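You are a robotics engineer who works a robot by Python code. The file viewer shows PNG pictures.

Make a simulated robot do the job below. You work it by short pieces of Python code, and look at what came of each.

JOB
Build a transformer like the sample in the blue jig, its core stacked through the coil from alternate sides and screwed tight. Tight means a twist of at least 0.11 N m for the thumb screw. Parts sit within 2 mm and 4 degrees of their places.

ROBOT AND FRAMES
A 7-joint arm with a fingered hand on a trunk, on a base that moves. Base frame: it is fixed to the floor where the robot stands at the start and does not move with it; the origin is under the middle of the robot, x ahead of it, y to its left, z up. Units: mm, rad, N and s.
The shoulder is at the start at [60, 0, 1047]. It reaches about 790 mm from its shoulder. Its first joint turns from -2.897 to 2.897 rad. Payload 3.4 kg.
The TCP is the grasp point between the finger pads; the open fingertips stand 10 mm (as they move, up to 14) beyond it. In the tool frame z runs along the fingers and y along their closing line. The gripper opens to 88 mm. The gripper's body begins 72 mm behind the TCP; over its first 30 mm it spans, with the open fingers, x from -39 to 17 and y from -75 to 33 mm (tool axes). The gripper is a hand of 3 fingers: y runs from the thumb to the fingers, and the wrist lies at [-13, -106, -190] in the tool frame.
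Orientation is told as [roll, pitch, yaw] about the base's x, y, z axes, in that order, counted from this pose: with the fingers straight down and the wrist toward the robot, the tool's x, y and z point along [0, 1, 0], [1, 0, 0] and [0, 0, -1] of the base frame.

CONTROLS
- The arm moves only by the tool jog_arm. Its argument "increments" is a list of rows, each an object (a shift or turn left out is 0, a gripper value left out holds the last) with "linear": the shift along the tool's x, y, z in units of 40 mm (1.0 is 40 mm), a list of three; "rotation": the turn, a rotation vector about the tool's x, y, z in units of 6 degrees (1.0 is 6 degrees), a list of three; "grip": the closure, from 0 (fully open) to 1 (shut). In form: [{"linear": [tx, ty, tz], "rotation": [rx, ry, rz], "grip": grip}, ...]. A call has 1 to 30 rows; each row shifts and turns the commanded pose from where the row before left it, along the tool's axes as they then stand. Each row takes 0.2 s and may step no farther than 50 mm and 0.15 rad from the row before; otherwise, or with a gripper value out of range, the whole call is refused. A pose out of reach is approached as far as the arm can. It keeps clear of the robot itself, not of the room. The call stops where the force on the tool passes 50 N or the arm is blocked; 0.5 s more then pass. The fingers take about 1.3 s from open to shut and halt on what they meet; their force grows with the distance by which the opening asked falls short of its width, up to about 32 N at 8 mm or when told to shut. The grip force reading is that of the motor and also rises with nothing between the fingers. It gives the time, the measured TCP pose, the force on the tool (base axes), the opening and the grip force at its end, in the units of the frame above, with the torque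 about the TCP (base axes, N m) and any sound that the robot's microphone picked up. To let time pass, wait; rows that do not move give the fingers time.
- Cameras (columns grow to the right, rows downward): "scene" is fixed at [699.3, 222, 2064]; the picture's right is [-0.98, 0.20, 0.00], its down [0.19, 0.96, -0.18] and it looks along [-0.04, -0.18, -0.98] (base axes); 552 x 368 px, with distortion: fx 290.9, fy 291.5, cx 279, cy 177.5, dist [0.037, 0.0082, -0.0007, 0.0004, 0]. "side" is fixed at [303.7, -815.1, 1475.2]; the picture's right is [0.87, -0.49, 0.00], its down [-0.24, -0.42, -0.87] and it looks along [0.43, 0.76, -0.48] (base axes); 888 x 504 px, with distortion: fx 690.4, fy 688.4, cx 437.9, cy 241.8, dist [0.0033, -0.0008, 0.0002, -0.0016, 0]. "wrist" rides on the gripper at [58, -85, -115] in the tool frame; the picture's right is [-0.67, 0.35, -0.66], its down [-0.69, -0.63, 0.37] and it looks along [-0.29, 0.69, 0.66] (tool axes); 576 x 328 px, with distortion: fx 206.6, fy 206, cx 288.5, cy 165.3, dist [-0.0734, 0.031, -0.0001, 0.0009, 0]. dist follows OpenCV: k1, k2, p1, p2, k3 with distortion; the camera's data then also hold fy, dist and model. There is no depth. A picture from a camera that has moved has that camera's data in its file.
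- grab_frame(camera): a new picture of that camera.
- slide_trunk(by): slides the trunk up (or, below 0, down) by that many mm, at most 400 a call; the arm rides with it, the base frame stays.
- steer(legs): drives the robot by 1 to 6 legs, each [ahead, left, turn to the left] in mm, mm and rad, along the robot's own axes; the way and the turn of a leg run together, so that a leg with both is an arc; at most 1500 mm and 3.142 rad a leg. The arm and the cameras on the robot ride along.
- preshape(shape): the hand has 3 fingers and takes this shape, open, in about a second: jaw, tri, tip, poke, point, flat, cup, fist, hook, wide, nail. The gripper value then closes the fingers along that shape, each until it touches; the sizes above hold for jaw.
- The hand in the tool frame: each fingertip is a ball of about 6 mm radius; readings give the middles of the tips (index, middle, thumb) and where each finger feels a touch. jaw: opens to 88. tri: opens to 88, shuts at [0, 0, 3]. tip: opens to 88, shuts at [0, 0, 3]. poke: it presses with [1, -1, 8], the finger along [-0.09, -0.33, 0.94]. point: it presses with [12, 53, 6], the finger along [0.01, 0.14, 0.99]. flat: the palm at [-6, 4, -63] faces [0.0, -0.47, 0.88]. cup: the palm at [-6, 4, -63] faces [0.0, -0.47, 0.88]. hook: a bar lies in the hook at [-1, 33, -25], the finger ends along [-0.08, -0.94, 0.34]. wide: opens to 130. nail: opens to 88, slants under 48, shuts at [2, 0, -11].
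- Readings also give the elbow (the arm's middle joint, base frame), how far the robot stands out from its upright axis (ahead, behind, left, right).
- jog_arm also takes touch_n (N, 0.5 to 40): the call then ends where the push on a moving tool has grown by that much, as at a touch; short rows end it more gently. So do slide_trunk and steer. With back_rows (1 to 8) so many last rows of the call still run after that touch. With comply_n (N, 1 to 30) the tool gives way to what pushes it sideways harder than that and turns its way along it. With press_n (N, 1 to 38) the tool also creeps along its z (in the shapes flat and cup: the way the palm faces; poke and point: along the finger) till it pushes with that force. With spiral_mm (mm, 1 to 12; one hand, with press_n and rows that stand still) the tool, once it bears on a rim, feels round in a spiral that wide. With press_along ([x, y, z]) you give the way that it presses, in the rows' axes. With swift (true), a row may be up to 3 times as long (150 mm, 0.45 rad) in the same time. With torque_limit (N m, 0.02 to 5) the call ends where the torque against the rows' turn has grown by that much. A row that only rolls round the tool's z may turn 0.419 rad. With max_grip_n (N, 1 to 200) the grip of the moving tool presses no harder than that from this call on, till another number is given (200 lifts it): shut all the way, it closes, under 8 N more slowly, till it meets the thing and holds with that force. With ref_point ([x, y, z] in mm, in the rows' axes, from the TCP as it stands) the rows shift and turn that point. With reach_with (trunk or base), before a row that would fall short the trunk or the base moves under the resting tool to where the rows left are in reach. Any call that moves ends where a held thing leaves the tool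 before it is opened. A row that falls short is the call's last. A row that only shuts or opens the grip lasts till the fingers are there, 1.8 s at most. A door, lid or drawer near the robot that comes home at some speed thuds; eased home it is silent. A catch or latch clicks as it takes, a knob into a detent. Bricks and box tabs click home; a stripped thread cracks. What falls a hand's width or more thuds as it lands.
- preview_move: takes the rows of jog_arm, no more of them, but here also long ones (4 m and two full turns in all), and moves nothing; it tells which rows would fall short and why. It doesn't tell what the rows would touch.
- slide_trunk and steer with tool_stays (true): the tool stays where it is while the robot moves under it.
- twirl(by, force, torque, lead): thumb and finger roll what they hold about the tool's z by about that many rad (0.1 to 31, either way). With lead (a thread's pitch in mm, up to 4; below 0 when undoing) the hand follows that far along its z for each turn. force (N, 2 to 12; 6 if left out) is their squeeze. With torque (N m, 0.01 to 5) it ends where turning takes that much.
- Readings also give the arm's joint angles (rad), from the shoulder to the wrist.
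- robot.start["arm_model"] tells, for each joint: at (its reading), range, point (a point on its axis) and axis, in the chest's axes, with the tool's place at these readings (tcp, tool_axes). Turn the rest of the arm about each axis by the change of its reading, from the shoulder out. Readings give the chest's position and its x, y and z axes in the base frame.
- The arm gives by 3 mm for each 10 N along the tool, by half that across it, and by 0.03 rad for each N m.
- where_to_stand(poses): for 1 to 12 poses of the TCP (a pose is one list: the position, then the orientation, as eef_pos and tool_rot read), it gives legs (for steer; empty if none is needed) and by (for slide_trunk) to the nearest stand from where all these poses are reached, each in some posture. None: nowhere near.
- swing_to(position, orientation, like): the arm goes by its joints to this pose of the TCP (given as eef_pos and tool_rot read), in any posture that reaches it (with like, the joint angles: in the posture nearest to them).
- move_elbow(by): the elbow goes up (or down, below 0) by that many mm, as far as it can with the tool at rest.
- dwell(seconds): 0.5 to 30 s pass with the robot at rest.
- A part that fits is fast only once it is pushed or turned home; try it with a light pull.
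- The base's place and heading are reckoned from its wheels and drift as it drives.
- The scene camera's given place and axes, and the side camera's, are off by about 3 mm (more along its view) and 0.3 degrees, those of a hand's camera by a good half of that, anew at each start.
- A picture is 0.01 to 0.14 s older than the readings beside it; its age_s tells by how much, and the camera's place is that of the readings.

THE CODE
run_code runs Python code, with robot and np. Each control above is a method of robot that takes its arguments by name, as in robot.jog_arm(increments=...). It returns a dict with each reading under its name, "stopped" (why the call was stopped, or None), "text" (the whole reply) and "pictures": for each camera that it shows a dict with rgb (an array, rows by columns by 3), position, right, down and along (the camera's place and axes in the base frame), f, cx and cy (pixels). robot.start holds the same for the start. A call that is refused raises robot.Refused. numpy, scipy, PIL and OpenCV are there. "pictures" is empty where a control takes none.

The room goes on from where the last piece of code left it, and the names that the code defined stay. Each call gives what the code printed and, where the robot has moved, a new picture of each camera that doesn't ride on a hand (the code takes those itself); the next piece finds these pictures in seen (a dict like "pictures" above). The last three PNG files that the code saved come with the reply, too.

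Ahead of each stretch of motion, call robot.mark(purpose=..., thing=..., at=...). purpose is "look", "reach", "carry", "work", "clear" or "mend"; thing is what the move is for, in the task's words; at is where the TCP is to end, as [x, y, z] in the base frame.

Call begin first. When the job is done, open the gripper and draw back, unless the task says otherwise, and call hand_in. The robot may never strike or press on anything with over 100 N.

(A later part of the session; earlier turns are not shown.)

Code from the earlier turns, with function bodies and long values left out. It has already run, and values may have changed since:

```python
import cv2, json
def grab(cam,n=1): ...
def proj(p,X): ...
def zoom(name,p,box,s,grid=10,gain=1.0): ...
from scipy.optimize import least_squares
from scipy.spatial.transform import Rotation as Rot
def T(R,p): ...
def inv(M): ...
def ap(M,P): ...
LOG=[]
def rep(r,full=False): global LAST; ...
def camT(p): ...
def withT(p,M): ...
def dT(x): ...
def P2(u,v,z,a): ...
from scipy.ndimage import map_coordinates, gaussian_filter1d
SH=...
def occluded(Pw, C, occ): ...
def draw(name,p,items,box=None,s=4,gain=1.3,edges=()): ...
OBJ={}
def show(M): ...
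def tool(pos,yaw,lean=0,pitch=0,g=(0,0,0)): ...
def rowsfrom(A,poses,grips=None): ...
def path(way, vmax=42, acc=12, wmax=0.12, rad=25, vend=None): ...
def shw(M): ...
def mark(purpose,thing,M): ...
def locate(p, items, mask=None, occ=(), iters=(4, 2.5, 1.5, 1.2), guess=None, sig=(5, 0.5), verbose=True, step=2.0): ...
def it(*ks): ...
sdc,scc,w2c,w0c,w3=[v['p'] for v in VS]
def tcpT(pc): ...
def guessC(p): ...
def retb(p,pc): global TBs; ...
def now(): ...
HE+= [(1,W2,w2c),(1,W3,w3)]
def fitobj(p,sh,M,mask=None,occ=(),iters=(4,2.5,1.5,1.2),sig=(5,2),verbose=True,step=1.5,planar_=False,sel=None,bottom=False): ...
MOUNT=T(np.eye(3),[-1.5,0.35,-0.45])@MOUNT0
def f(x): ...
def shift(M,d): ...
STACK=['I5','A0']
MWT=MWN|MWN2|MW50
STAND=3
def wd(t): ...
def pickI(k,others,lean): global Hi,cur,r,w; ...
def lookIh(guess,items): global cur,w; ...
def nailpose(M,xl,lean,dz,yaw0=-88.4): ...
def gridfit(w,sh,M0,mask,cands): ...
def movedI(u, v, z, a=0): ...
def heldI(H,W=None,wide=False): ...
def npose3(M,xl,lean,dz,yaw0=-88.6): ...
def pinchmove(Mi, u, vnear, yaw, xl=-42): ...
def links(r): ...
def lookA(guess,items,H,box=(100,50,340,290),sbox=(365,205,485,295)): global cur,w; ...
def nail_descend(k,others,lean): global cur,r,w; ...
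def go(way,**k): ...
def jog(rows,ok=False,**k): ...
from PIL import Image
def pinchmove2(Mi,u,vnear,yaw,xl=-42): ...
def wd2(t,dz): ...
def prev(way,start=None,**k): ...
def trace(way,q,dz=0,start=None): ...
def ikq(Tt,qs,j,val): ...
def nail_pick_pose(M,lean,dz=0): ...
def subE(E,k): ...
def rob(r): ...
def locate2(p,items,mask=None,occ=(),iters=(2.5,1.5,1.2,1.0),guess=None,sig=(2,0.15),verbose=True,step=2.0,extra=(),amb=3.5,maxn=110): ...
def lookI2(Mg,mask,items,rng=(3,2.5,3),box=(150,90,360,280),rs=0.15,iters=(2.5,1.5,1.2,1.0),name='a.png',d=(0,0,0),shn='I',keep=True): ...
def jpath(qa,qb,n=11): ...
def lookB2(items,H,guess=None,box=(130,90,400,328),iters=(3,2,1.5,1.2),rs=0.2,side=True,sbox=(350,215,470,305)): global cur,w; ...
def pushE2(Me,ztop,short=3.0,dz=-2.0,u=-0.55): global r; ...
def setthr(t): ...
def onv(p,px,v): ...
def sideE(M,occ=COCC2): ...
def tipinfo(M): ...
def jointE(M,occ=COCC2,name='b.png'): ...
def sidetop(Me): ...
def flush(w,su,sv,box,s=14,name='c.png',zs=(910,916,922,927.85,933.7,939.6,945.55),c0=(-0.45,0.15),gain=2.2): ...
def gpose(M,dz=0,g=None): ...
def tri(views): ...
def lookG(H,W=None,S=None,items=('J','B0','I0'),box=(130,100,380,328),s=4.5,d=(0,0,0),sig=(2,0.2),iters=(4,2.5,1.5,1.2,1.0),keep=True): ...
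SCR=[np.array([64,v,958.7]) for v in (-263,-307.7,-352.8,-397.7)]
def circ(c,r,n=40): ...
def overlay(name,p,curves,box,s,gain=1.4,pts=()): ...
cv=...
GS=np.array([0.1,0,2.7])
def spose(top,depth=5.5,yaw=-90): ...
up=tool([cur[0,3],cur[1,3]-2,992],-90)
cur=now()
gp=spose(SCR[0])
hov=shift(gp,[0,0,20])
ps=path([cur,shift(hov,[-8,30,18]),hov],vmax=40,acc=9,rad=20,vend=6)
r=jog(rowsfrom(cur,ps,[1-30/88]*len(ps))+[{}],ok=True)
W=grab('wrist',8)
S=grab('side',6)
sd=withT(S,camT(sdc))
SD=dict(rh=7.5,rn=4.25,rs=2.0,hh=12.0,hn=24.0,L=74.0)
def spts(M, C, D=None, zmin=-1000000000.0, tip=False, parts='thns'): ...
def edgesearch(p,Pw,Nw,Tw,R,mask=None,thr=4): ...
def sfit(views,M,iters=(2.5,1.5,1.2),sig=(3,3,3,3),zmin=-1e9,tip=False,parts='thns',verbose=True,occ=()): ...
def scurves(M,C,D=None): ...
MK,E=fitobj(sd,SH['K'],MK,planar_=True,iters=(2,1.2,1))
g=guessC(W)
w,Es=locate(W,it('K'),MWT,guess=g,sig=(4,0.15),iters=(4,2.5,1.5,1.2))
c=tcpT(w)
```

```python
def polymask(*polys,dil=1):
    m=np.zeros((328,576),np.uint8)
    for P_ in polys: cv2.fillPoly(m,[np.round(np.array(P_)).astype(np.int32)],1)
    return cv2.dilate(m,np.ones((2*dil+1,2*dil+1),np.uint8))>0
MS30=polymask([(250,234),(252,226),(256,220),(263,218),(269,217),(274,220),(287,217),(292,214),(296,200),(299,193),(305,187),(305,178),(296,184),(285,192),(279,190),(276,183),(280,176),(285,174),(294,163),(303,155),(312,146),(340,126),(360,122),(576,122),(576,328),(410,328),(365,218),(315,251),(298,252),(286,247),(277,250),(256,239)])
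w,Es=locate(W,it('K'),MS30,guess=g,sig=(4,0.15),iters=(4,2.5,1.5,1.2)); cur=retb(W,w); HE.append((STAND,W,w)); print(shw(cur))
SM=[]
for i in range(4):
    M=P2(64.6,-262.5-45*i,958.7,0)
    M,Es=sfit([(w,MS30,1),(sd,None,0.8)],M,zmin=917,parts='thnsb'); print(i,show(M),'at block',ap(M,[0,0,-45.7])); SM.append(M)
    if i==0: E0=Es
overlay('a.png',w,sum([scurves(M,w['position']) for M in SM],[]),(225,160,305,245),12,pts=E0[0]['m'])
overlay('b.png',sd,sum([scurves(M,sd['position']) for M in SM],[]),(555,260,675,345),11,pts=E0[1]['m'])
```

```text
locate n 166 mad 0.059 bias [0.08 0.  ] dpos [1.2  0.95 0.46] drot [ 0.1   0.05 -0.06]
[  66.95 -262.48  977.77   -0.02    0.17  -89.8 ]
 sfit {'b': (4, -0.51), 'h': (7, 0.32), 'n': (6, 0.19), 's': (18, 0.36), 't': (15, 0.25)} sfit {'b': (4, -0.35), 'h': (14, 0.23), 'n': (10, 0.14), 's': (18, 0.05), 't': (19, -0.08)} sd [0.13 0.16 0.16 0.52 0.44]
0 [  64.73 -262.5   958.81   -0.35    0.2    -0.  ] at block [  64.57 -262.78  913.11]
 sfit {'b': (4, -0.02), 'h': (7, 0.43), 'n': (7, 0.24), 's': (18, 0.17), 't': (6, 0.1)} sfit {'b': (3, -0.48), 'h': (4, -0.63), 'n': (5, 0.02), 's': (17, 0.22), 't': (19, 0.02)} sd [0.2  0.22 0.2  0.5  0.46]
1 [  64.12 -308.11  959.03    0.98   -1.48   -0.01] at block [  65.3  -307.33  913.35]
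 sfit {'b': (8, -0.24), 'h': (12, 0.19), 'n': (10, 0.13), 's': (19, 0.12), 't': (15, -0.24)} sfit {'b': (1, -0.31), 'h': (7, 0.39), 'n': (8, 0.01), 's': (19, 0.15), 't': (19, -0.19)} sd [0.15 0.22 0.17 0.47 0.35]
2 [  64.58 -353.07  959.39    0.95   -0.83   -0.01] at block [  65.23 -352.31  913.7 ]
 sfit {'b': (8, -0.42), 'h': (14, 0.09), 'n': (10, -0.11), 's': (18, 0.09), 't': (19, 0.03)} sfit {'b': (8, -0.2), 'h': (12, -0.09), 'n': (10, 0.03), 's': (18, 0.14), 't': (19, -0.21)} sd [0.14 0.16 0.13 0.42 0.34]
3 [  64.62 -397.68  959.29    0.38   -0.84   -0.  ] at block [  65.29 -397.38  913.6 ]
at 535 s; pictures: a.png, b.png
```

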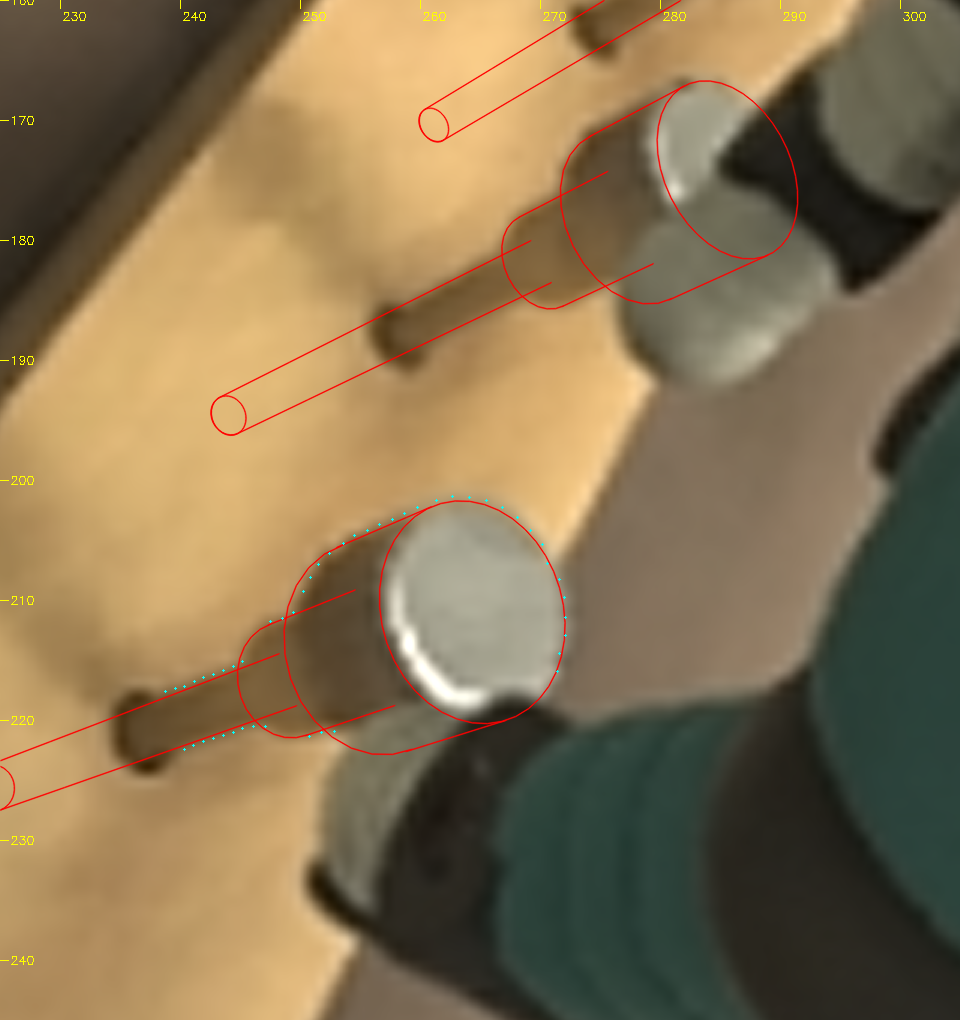

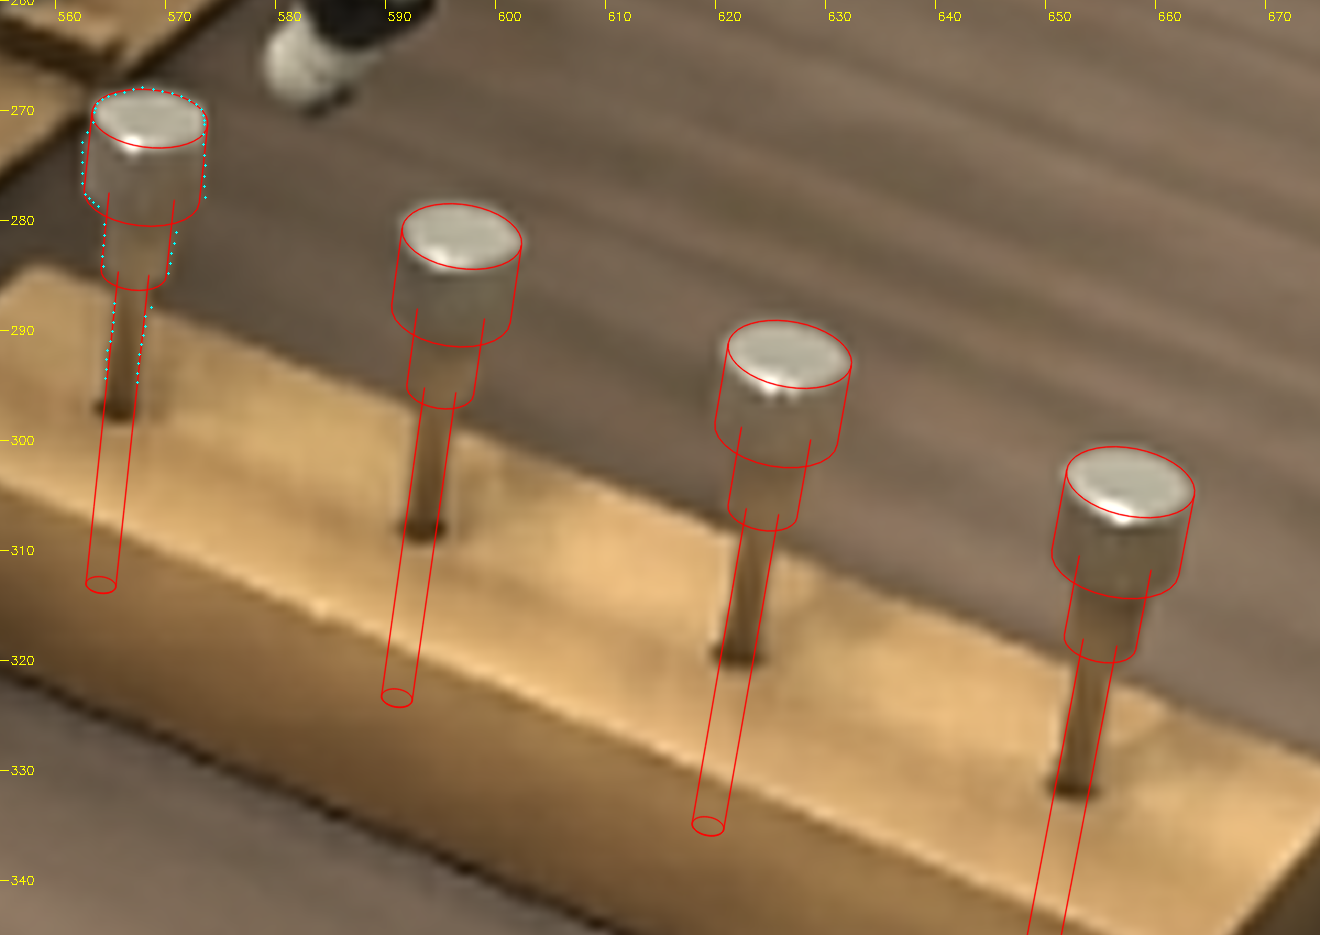

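```python
SD.update(rh=7.75,rs=2.1,rn=4.35)
SCR=[np.array([64.6,-262.5-45*i,958.9]) for i in range(4)]
gp=spose(SCR[0],5.5)
ps=path([cur,shift(gp,[0,0,10]),gp],vmax=8,acc=3,rad=4,vend=2)
r=jog(rowsfrom(cur,ps)+[{}],ok=True)
def lookK(mask=None,i=None,name='a.png',box=(190,100,340,275)):
    global W,S,sd,w
    mask=MS30 if mask is None else mask
    W=grab('wrist',6); S=grab('side',4); sd=withT(S,camT(sdc))
    w,Es=locate(W,it('K'),mask,guess=guessC(W),sig=(3,0.15),iters=(4,2.5,1.5,1.2)); c=retb(W,w); HE.append((STAND,W,w)); print('tcp',shw(c))
    return c
cur=lookK()
M,Es=sfit([(w,MS30,1)],P2(*SCR[0],0),zmin=917,parts='thns',sig=(1,1,0.3,0.7)); print(show(M),'in tool',ap(inv(cur),M[:3,3]),'tips',r['fingertips'])
overlay('a.png',w,scurves(M,w['position']),(225,160,315,255),11,pts=Es[0]['m']); zoom('b.png',S,(530,230,620,320),11,gain=1.4)
```

```text
t 536.1 pos [880.7, -163.5, 953.7] rot [0.0, -0.003, -1.198] F [0.7, 0.6, 0.9] M [-0.01, 0.02, 0.0] w 29.7 gf 0.0 stop None
   joints allow a turn about the tool's z of [1.92, -1.047]
locate n 151 mad 0.052 bias [-0.01  0.  ] dpos [ 0.5   0.02 -1.11] drot [ 0.14  0.08 -0.02]
tcp [  64.68 -262.3   955.74   -0.08    0.02  -90.29]
 sfit {'h': (14, -0.28), 'n': (9, 0.03), 's': (18, 0.15), 't': (13, -0.14)} sd [0.28 0.42 0.5  0.59 0.42]
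[  64.93 -262.27  958.55    0.04   -0.09   -0.  ] in tool [ 0.25 -0.03 -2.81] tips [[0.4, 20.5, 3.5], [-6.9, -3.3, -39.4], [-0.2, -22.2, 3.1]]
at 536 s; pictures: scene, side, a.png, b.png
```

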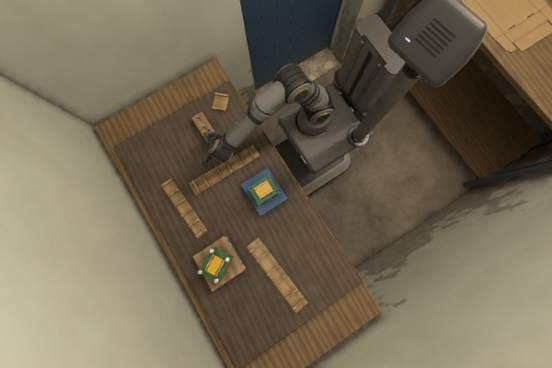

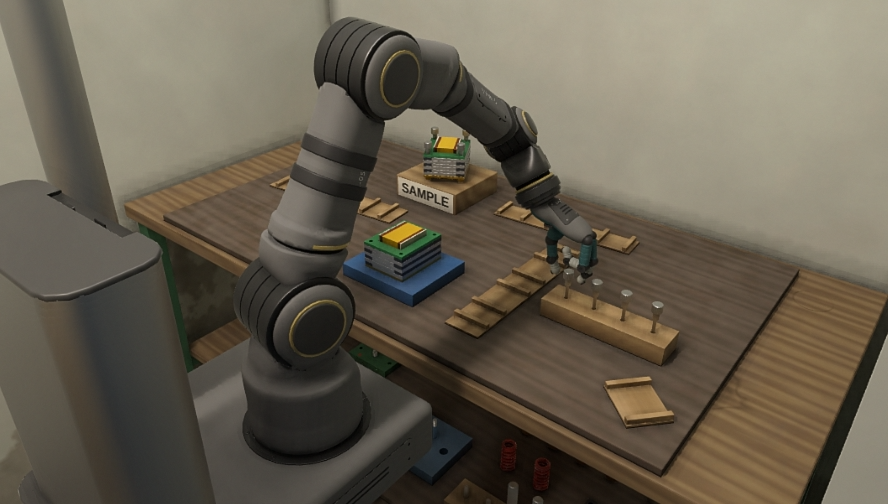

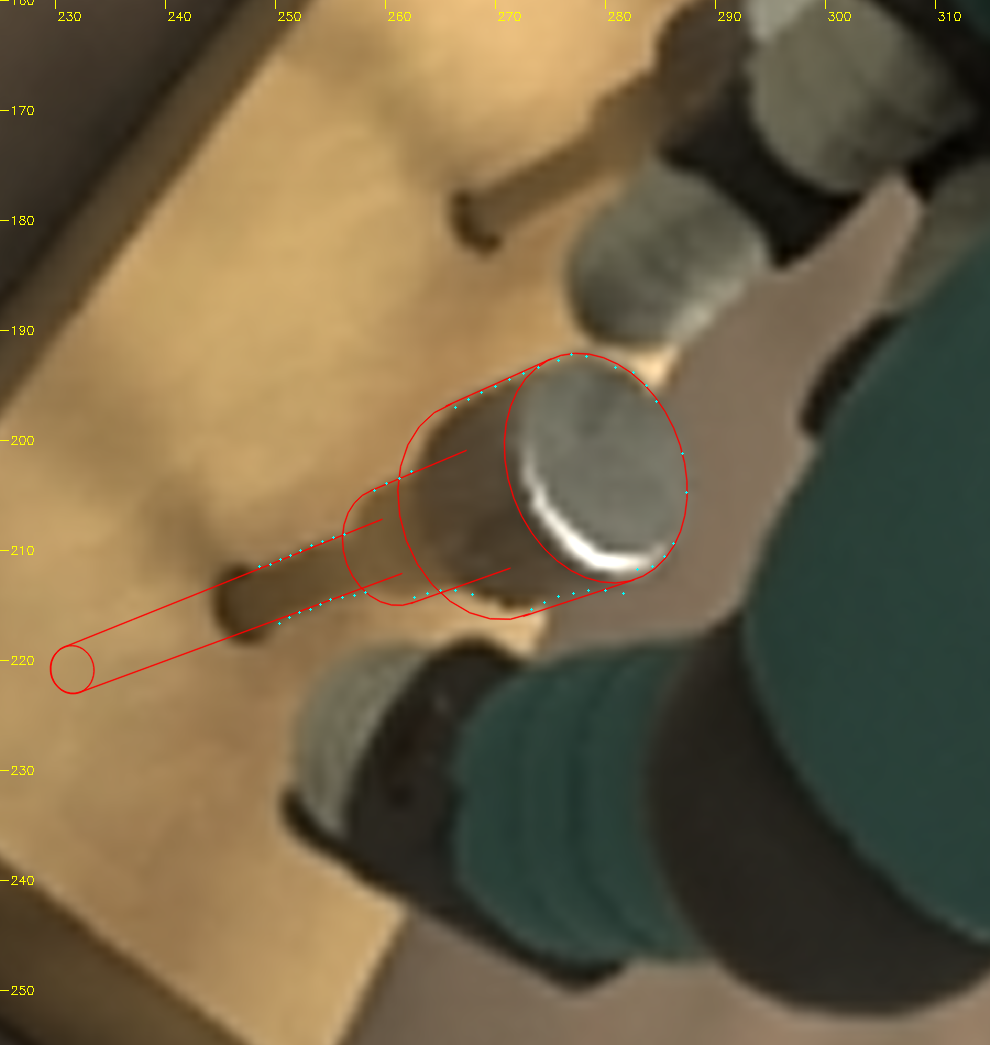

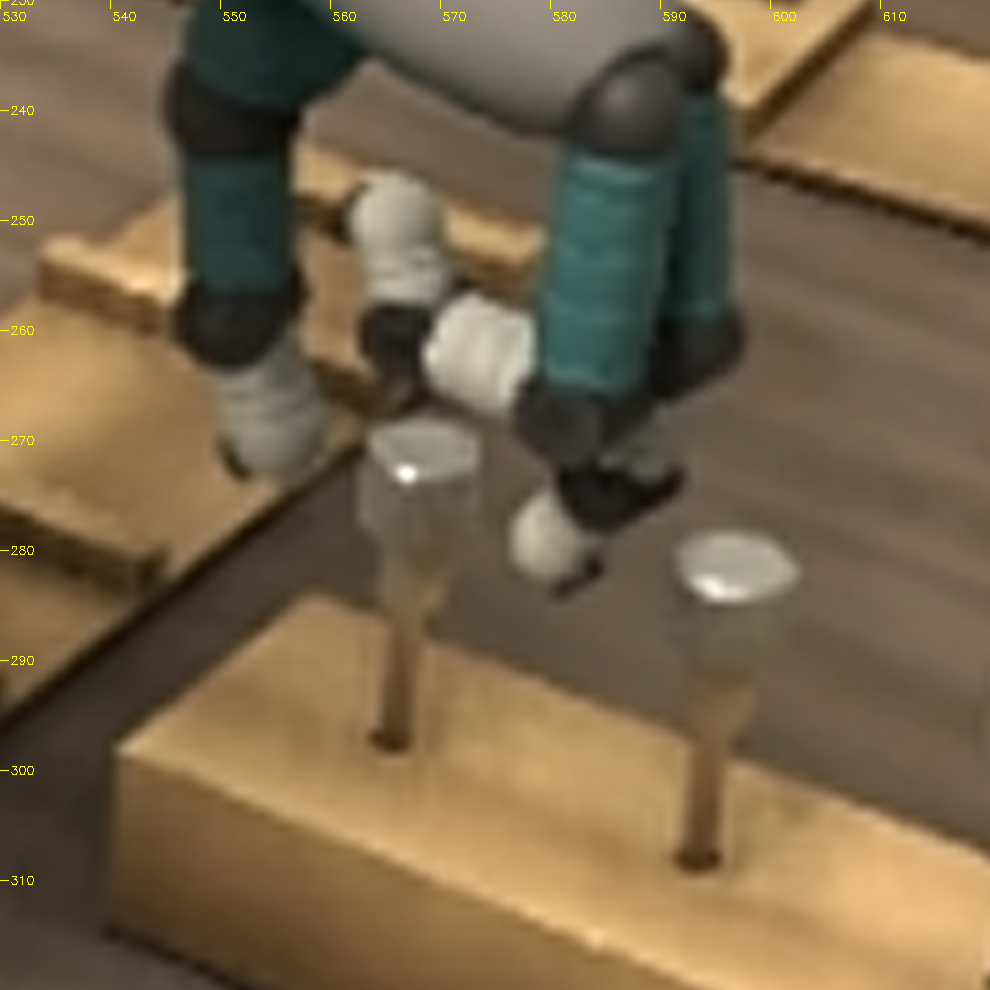

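```python
SD.update(rh=7.55,hh=11.0,hn=23.0)
r=jog([{'grip':1},{},{}],ok=True,max_grip_n=8); print(r['fingertips'])
W=grab('wrist',6); S=grab('side',4)
zoom('a.png',W,(225,160,315,255),11,gain=1.4); zoom('b.png',S,(530,230,620,320),11,gain=1.4)
```

```text
t 538.1 pos [880.9, -163.5, 953.8] rot [0.002, -0.003, -1.198] F [-0.1, -0.9, 0.6] M [-0.02, -0.03, 0.03] w 11.5 gf 8.5 stop None
   mean force [-0.02, 0.0, -0.17]
   touch [[0.1, 6.8, 2.4], None, [0.5, -7.5, 2.2]]
   joints allow a turn about the tool's z of [1.92, -1.047]
[[1.0, 9.9, 2.9], [-7.3, -3.7, -46.2], [0.3, -11.4, 1.9]]
at 538 s; pictures: scene, side, a.png, b.png
```

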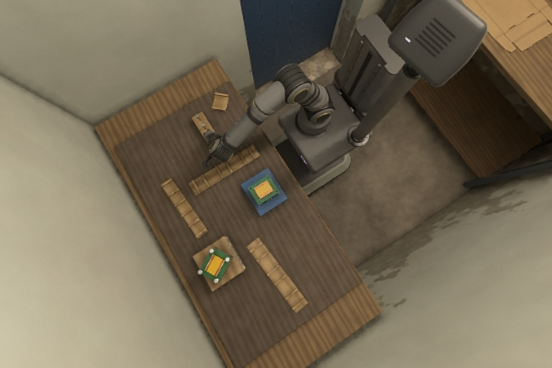

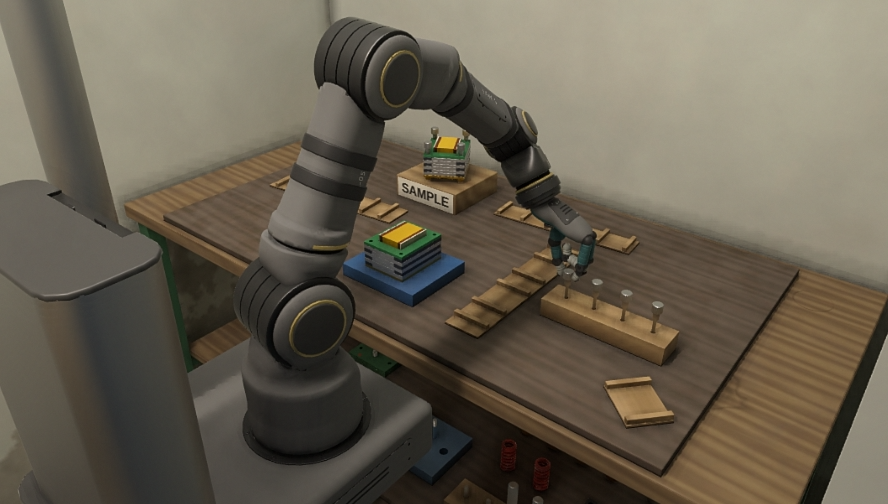

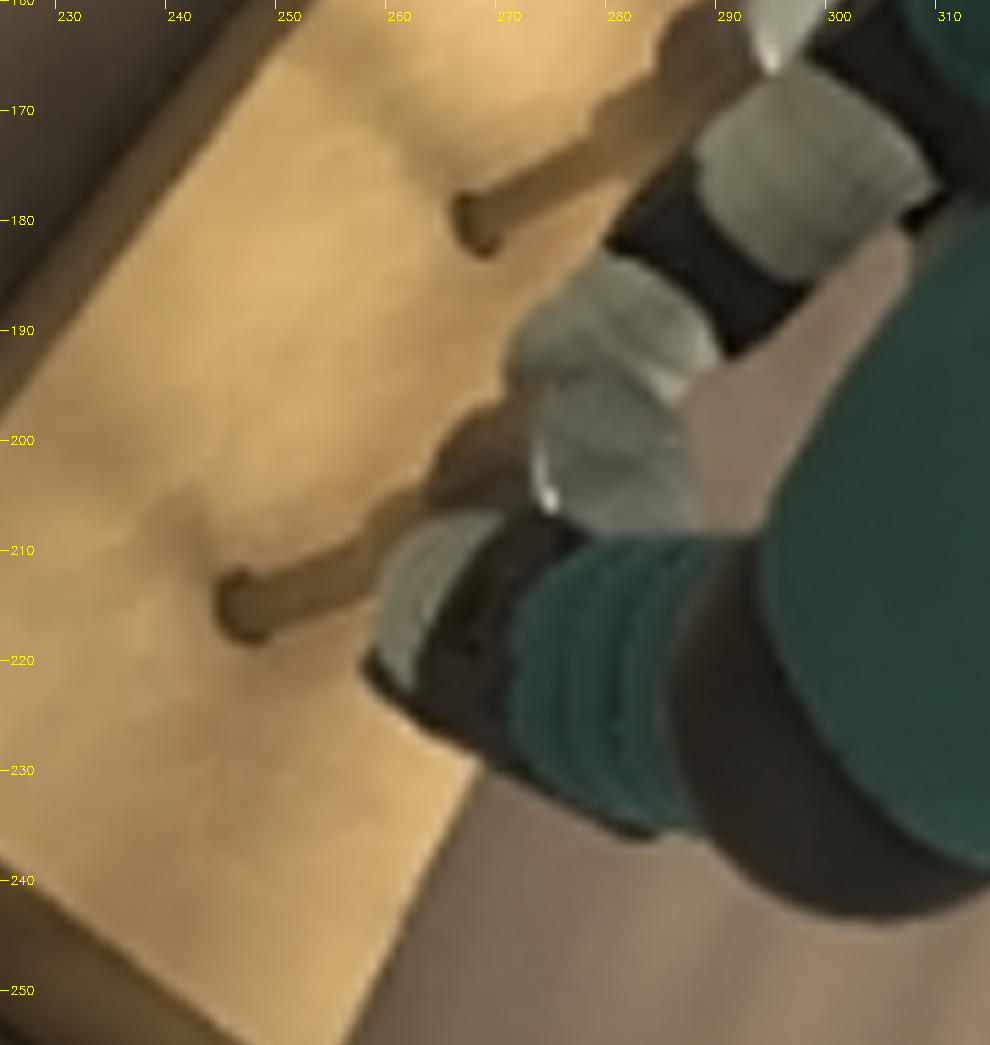

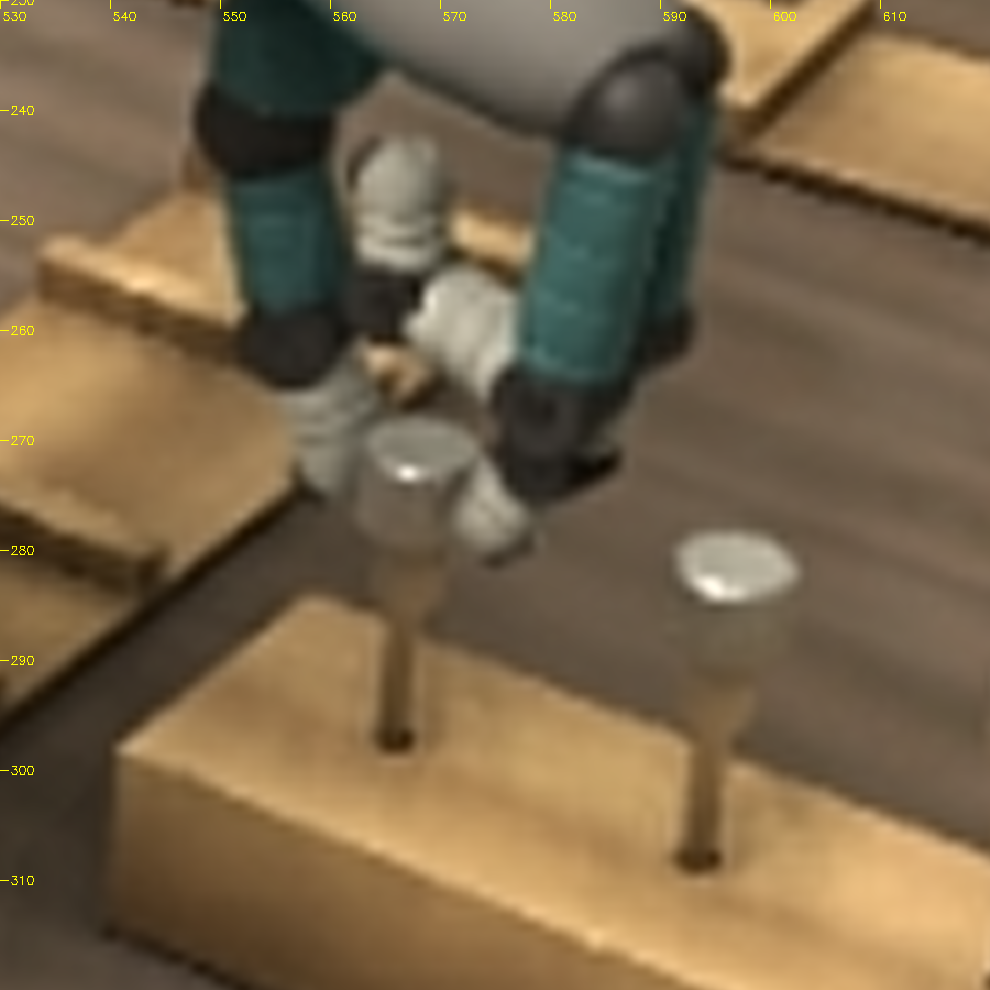

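```python
MSC=polymask([(257,221),(258,212),(262,207),(270,205),(276,206),(280,208),(293,208),(296,200),(299,193),(305,187),(305,183),(291,193),(287,196),(281,193),(272,196),(270,192),(274,186),(279,182),(288,172),(296,164),(312,146),(340,126),(360,122),(576,122),(576,328),(410,328),(365,218),(315,241),(300,245),(288,237),(282,238),(262,227)],dil=0)
HOLE={k:np.array([-0.55+40*k[0],-0.1+32*k[1],950.7]) for k in ((1,1),(1,-1),(-1,1),(-1,-1))}
cur=now(); mark('carry','thumb screw',spose(HOLE[(-1,1)]+[0,0,28]))
up=shift(cur,[0,0,42])
r=jog(rowsfrom(cur,path([cur,up],vmax=10,acc=3,vend=5))+[{}],ok=True); print(r['fingertips'])
cur=lookK(MSC)
Hs=T(np.diag([1.,-1,-1]),[0.3,-0.3,-3.0]); M=cur@Hs
M,Es=sfit([(w,MSC,1),(sd,None,0.8)],M,parts='ns',iters=(4,2.5,1.5),sig=(1,1,0.5,5)); print(show(M),'in tool',show(inv(cur)@M))
overlay('a.png',w,scurves(M,w['position']),(225,160,315,255),11,pts=Es[0]['m']); overlay('b.png',sd,scurves(M,sd['position']),(530,215,620,305),11,pts=Es[1]['m'])
```

```text
t 539.9 pos [881.8, -162.9, 996.0] rot [0.002, -0.001, -1.198] F [-0.1, -0.2, -0.2] M [0.0, 0.01, 0.0] w 11.5 gf 8.0 stop None
   touch [[0.1, 6.8, 2.6], None, [0.1, -7.0, 2.1]]
   joints allow a turn about the tool's z of [1.745, -1.047]
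[[1.0, 9.9, 2.9], [-6.8, -2.5, -49.9], [0.3, -11.4, 1.9]]
locate n 217 mad 0.056 bias [0.02 0.  ] dpos [-0.22 -0.22  1.52] drot [ 0.07  0.04 -0.02]
tcp [  64.51 -262.2   998.19    0.07    0.08  -90.27]
 sfit {'n': (4, 0.0), 's': (58, 0.18)} sfit {'n': (10, -0.03), 's': (52, -0.06)} sd [0.34 0.41 0.5  0.53 0.44]
[  63.98 -261.85 1001.19    1.78   -0.8    -0.28] in tool [  -0.53   -0.35   -3.   -178.31    0.73    0.01]
at 540 s; pictures: scene, side, a.png, b.png
```

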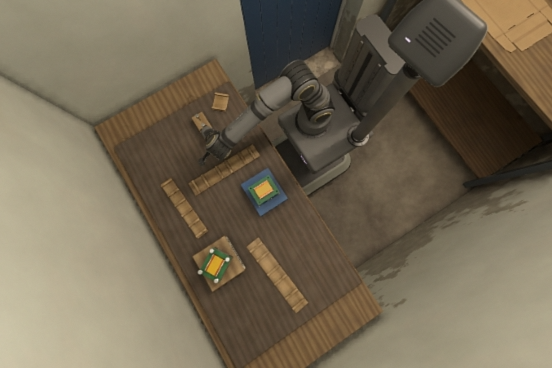

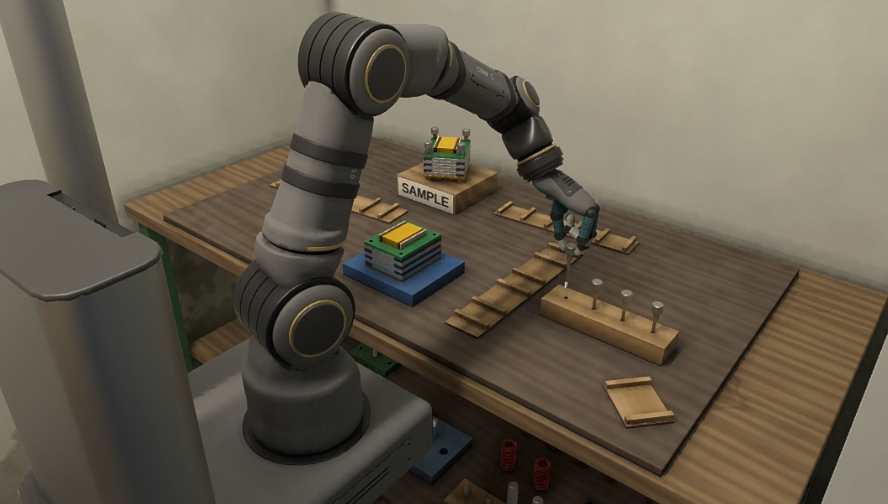

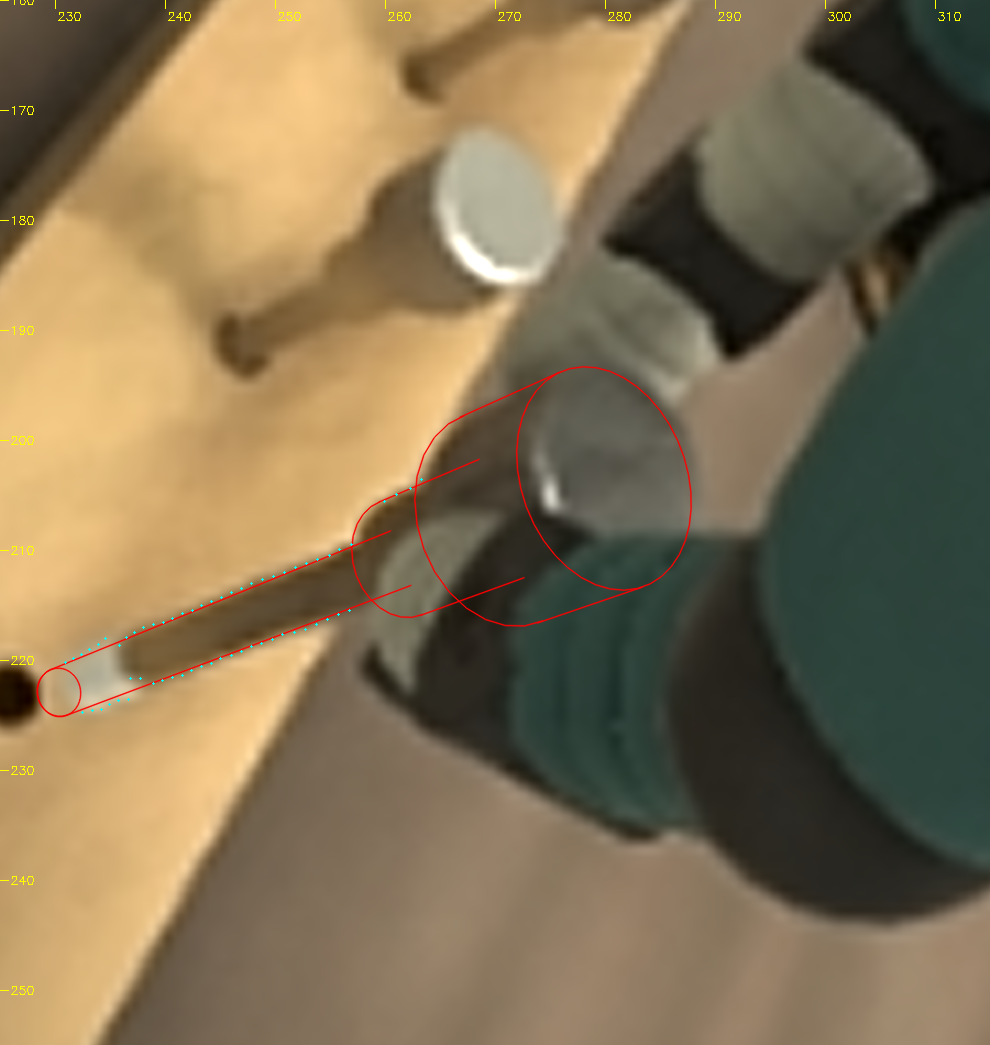

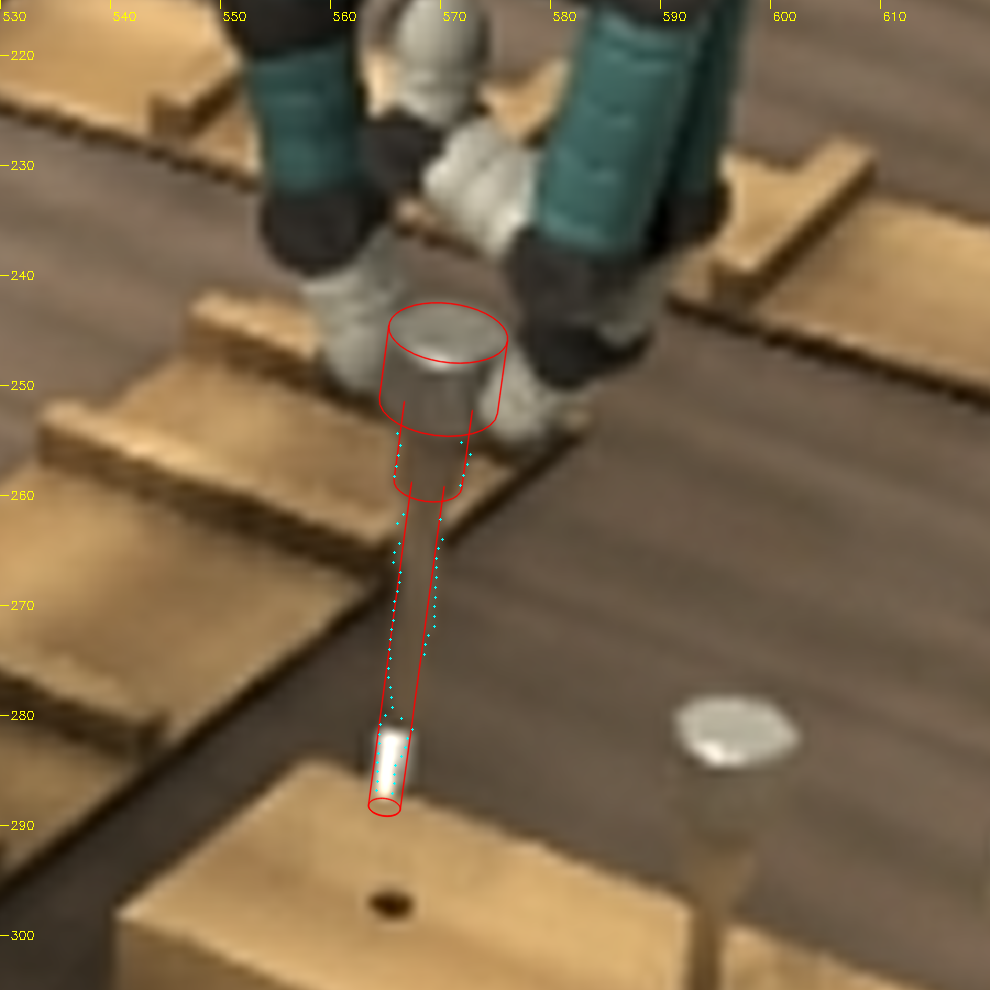

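```python
W=grab('wrist',12); S=grab('side',12); w=withT(W,camT(w)); sd=withT(S,camT(sdc))
zoom('a.png',W,(218,205,262,235),26,grid=2,gain=1.2); zoom('b.png',S,(555,274,577,302),32,grid=2,gain=1.0)
for a,b in (((230.8,222.6),(565.2,287.0)),((237.8,219.6),(565.8,281.0))):
    X,e=tri([(w,a),(sd,b)]); print(X,ap(inv(cur),X),e)
```

```text
[  65.48 -259.37  929.23] [ 0.87 -2.74 68.96] [array([ 0.02, -0.2 ]), array([-0.13,  0.01])]
[  64.58 -260.33  940.53] [-0.01 -1.79 57.66] [array([-0.04,  0.39]), array([ 0.24, -0.03])]
at 540 s; pictures: a.png, b.png
```

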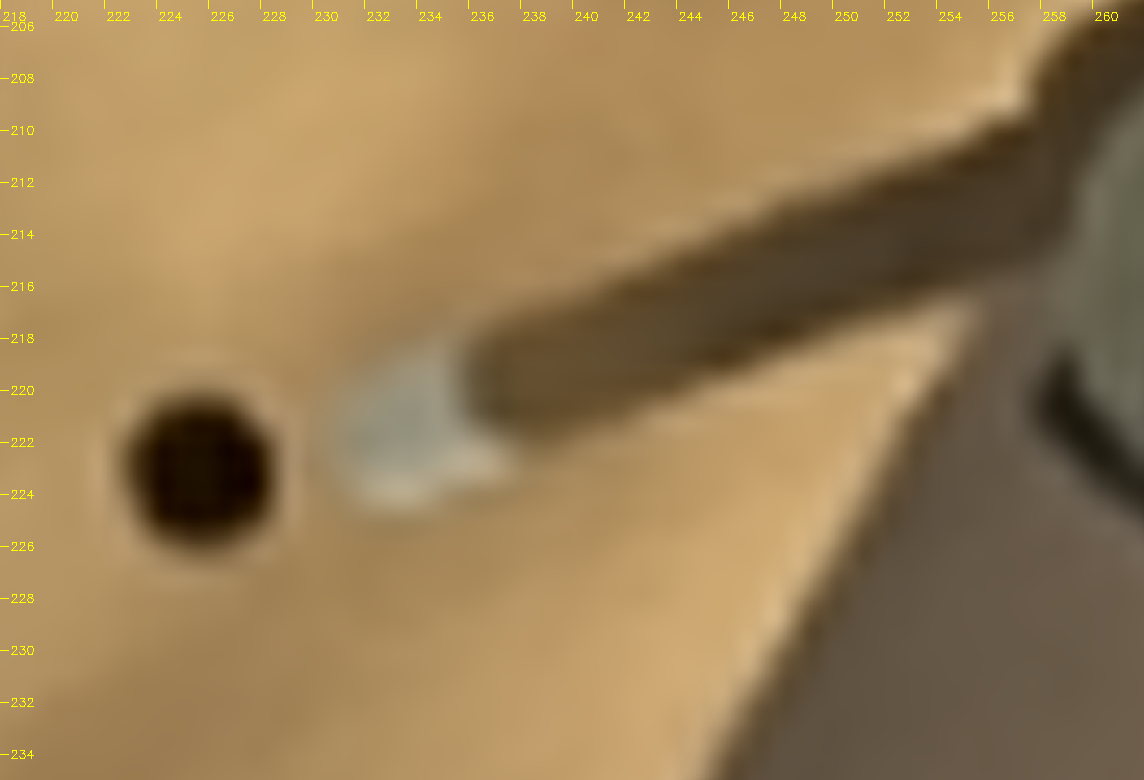

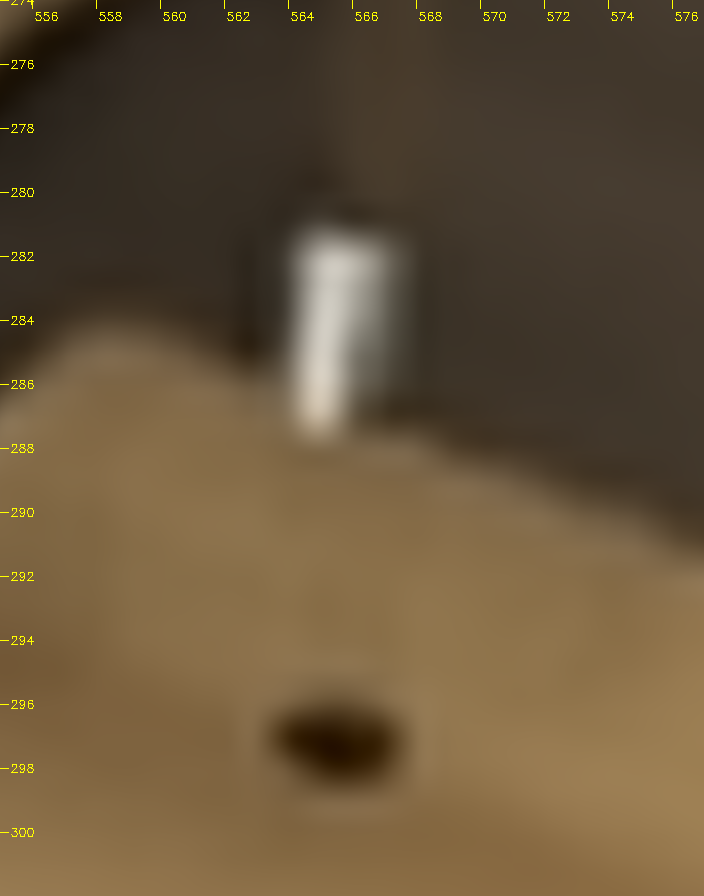

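```python
X,e=tri([(w,(232.7,222.1)),(sd,(565.4,287.0))]); print(X,ap(inv(cur),X),e)
SD.update(L=71.0,rs=2.25)
def frame2(top,tip):
    z=np.array(top,float)-tip; z/=np.linalg.norm(z); x=np.array([1.,0,0]); x-=z*(x@z); x/=np.linalg.norm(x); return T(np.c_[x,np.cross(z,x),z],top)
Hs=frame2([0.1,-0.35,-3.0],ap(inv(cur),X)); print(show(Hs))
def splace(H,tip,lean=(0,0)): return P2(*(np.array(tip,float)+[0,0,SD['L']]),0)@inv(H)
hole=HOLE[(-1,1)]; hv=splace(Hs,hole+[0,0,7]); print(shw(hv))
ps=path([cur,shift(cur,[-3,10,42]),shift(hv,[10,-60,24]),shift(hv,[0,0,20]),hv],vmax=34,acc=7,rad=12,vend=4); rows=rowsfrom(cur,ps)+[{}]
print(len(rows),robot.preview_move(increments=rows)['text'], [ap(P_@Hs,[0,0,-71]).round(0) for P_ in ps])
```

```text
[  64.39 -260.39  930.2 ] [-0.21 -1.72 67.99] [array([ 0.01, -0.06]), array([-0.04,  0.  ])]
[   0.1    -0.35   -3.   -178.89   -0.25   -0.  ]
[ -40.64   31.49 1025.71    0.25   -1.11  -90.  ]
19 every row is in reach
fingertips at the last pose, as now bent (base frame): [[678.0, 62.0, 1018.0], [665.0, 72.0, 1070.0], [669.0, 81.0, 1019.0]] [array([  64., -259.,  935.]), array([  63., -257.,  945.]), array([  62., -253.,  962.]), array([  56., -238.,  973.]), array([  45., -210.,  974.]), array([  33., -182.,  975.]), array([  21., -153.,  976.]), array([   9., -124.,  978.]), array([ -3., -96., 979.]), array([-14., -67., 980.]), array([-25., -41., 981.]), array([-32., -18., 981.]), array([-36.,   3., 980.]), array([-39.,  20., 979.]), array([-40.,  29., 974.]), array([-41.,  32., 967.]), array([-41.,  32., 960.]), array([-41.,  32., 958.])]
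at 540 s; pictures: scene, side
```

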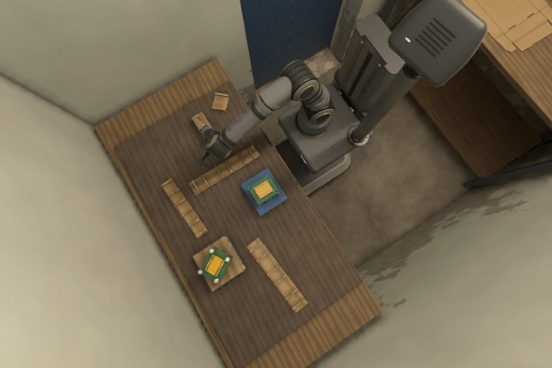

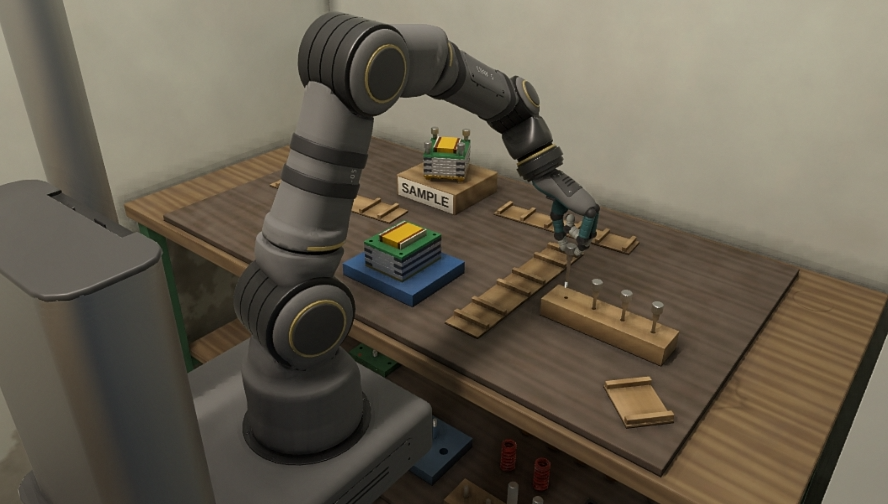

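```python
r=jog(rows,ok=True); print(r['joint angles'],r['fingertips'])
W=grab('wrist',10); S=grab('side',10); sd=withT(S,camT(sdc))
g=guessC(W); print(shw(g@inv(MOUNT)))
draw('a.png',withT(W,g),it('J','G'),(110,110,330,300),5.5); zoom('b.png',S,(335,165,455,285),9,gain=1.4)
```

```text
t 543.8 pos [674.2, 71.3, 1020.9] rot [0.002, -0.026, -1.194] F [-0.5, 0.9, 0.6] M [-0.01, 0.02, -0.03] w 11.3 gf 8.0 stop None
   touch [[-0.3, 7.0, 3.5], None, [0.2, -6.3, 1.2]]
   joints allow a turn about the tool's z of [0.698, -4.887]
[-0.307, 0.3, 0.572, 1.716, -0.565, 1.73, 2.548] [[1.0, 9.9, 2.9], [-6.8, -2.5, -49.9], [1.4, -11.1, 2.3]]
[ -40.41   33.42 1024.18    0.18   -1.41  -90.12]
at 544 s; pictures: scene, side, a.png, b.png
```

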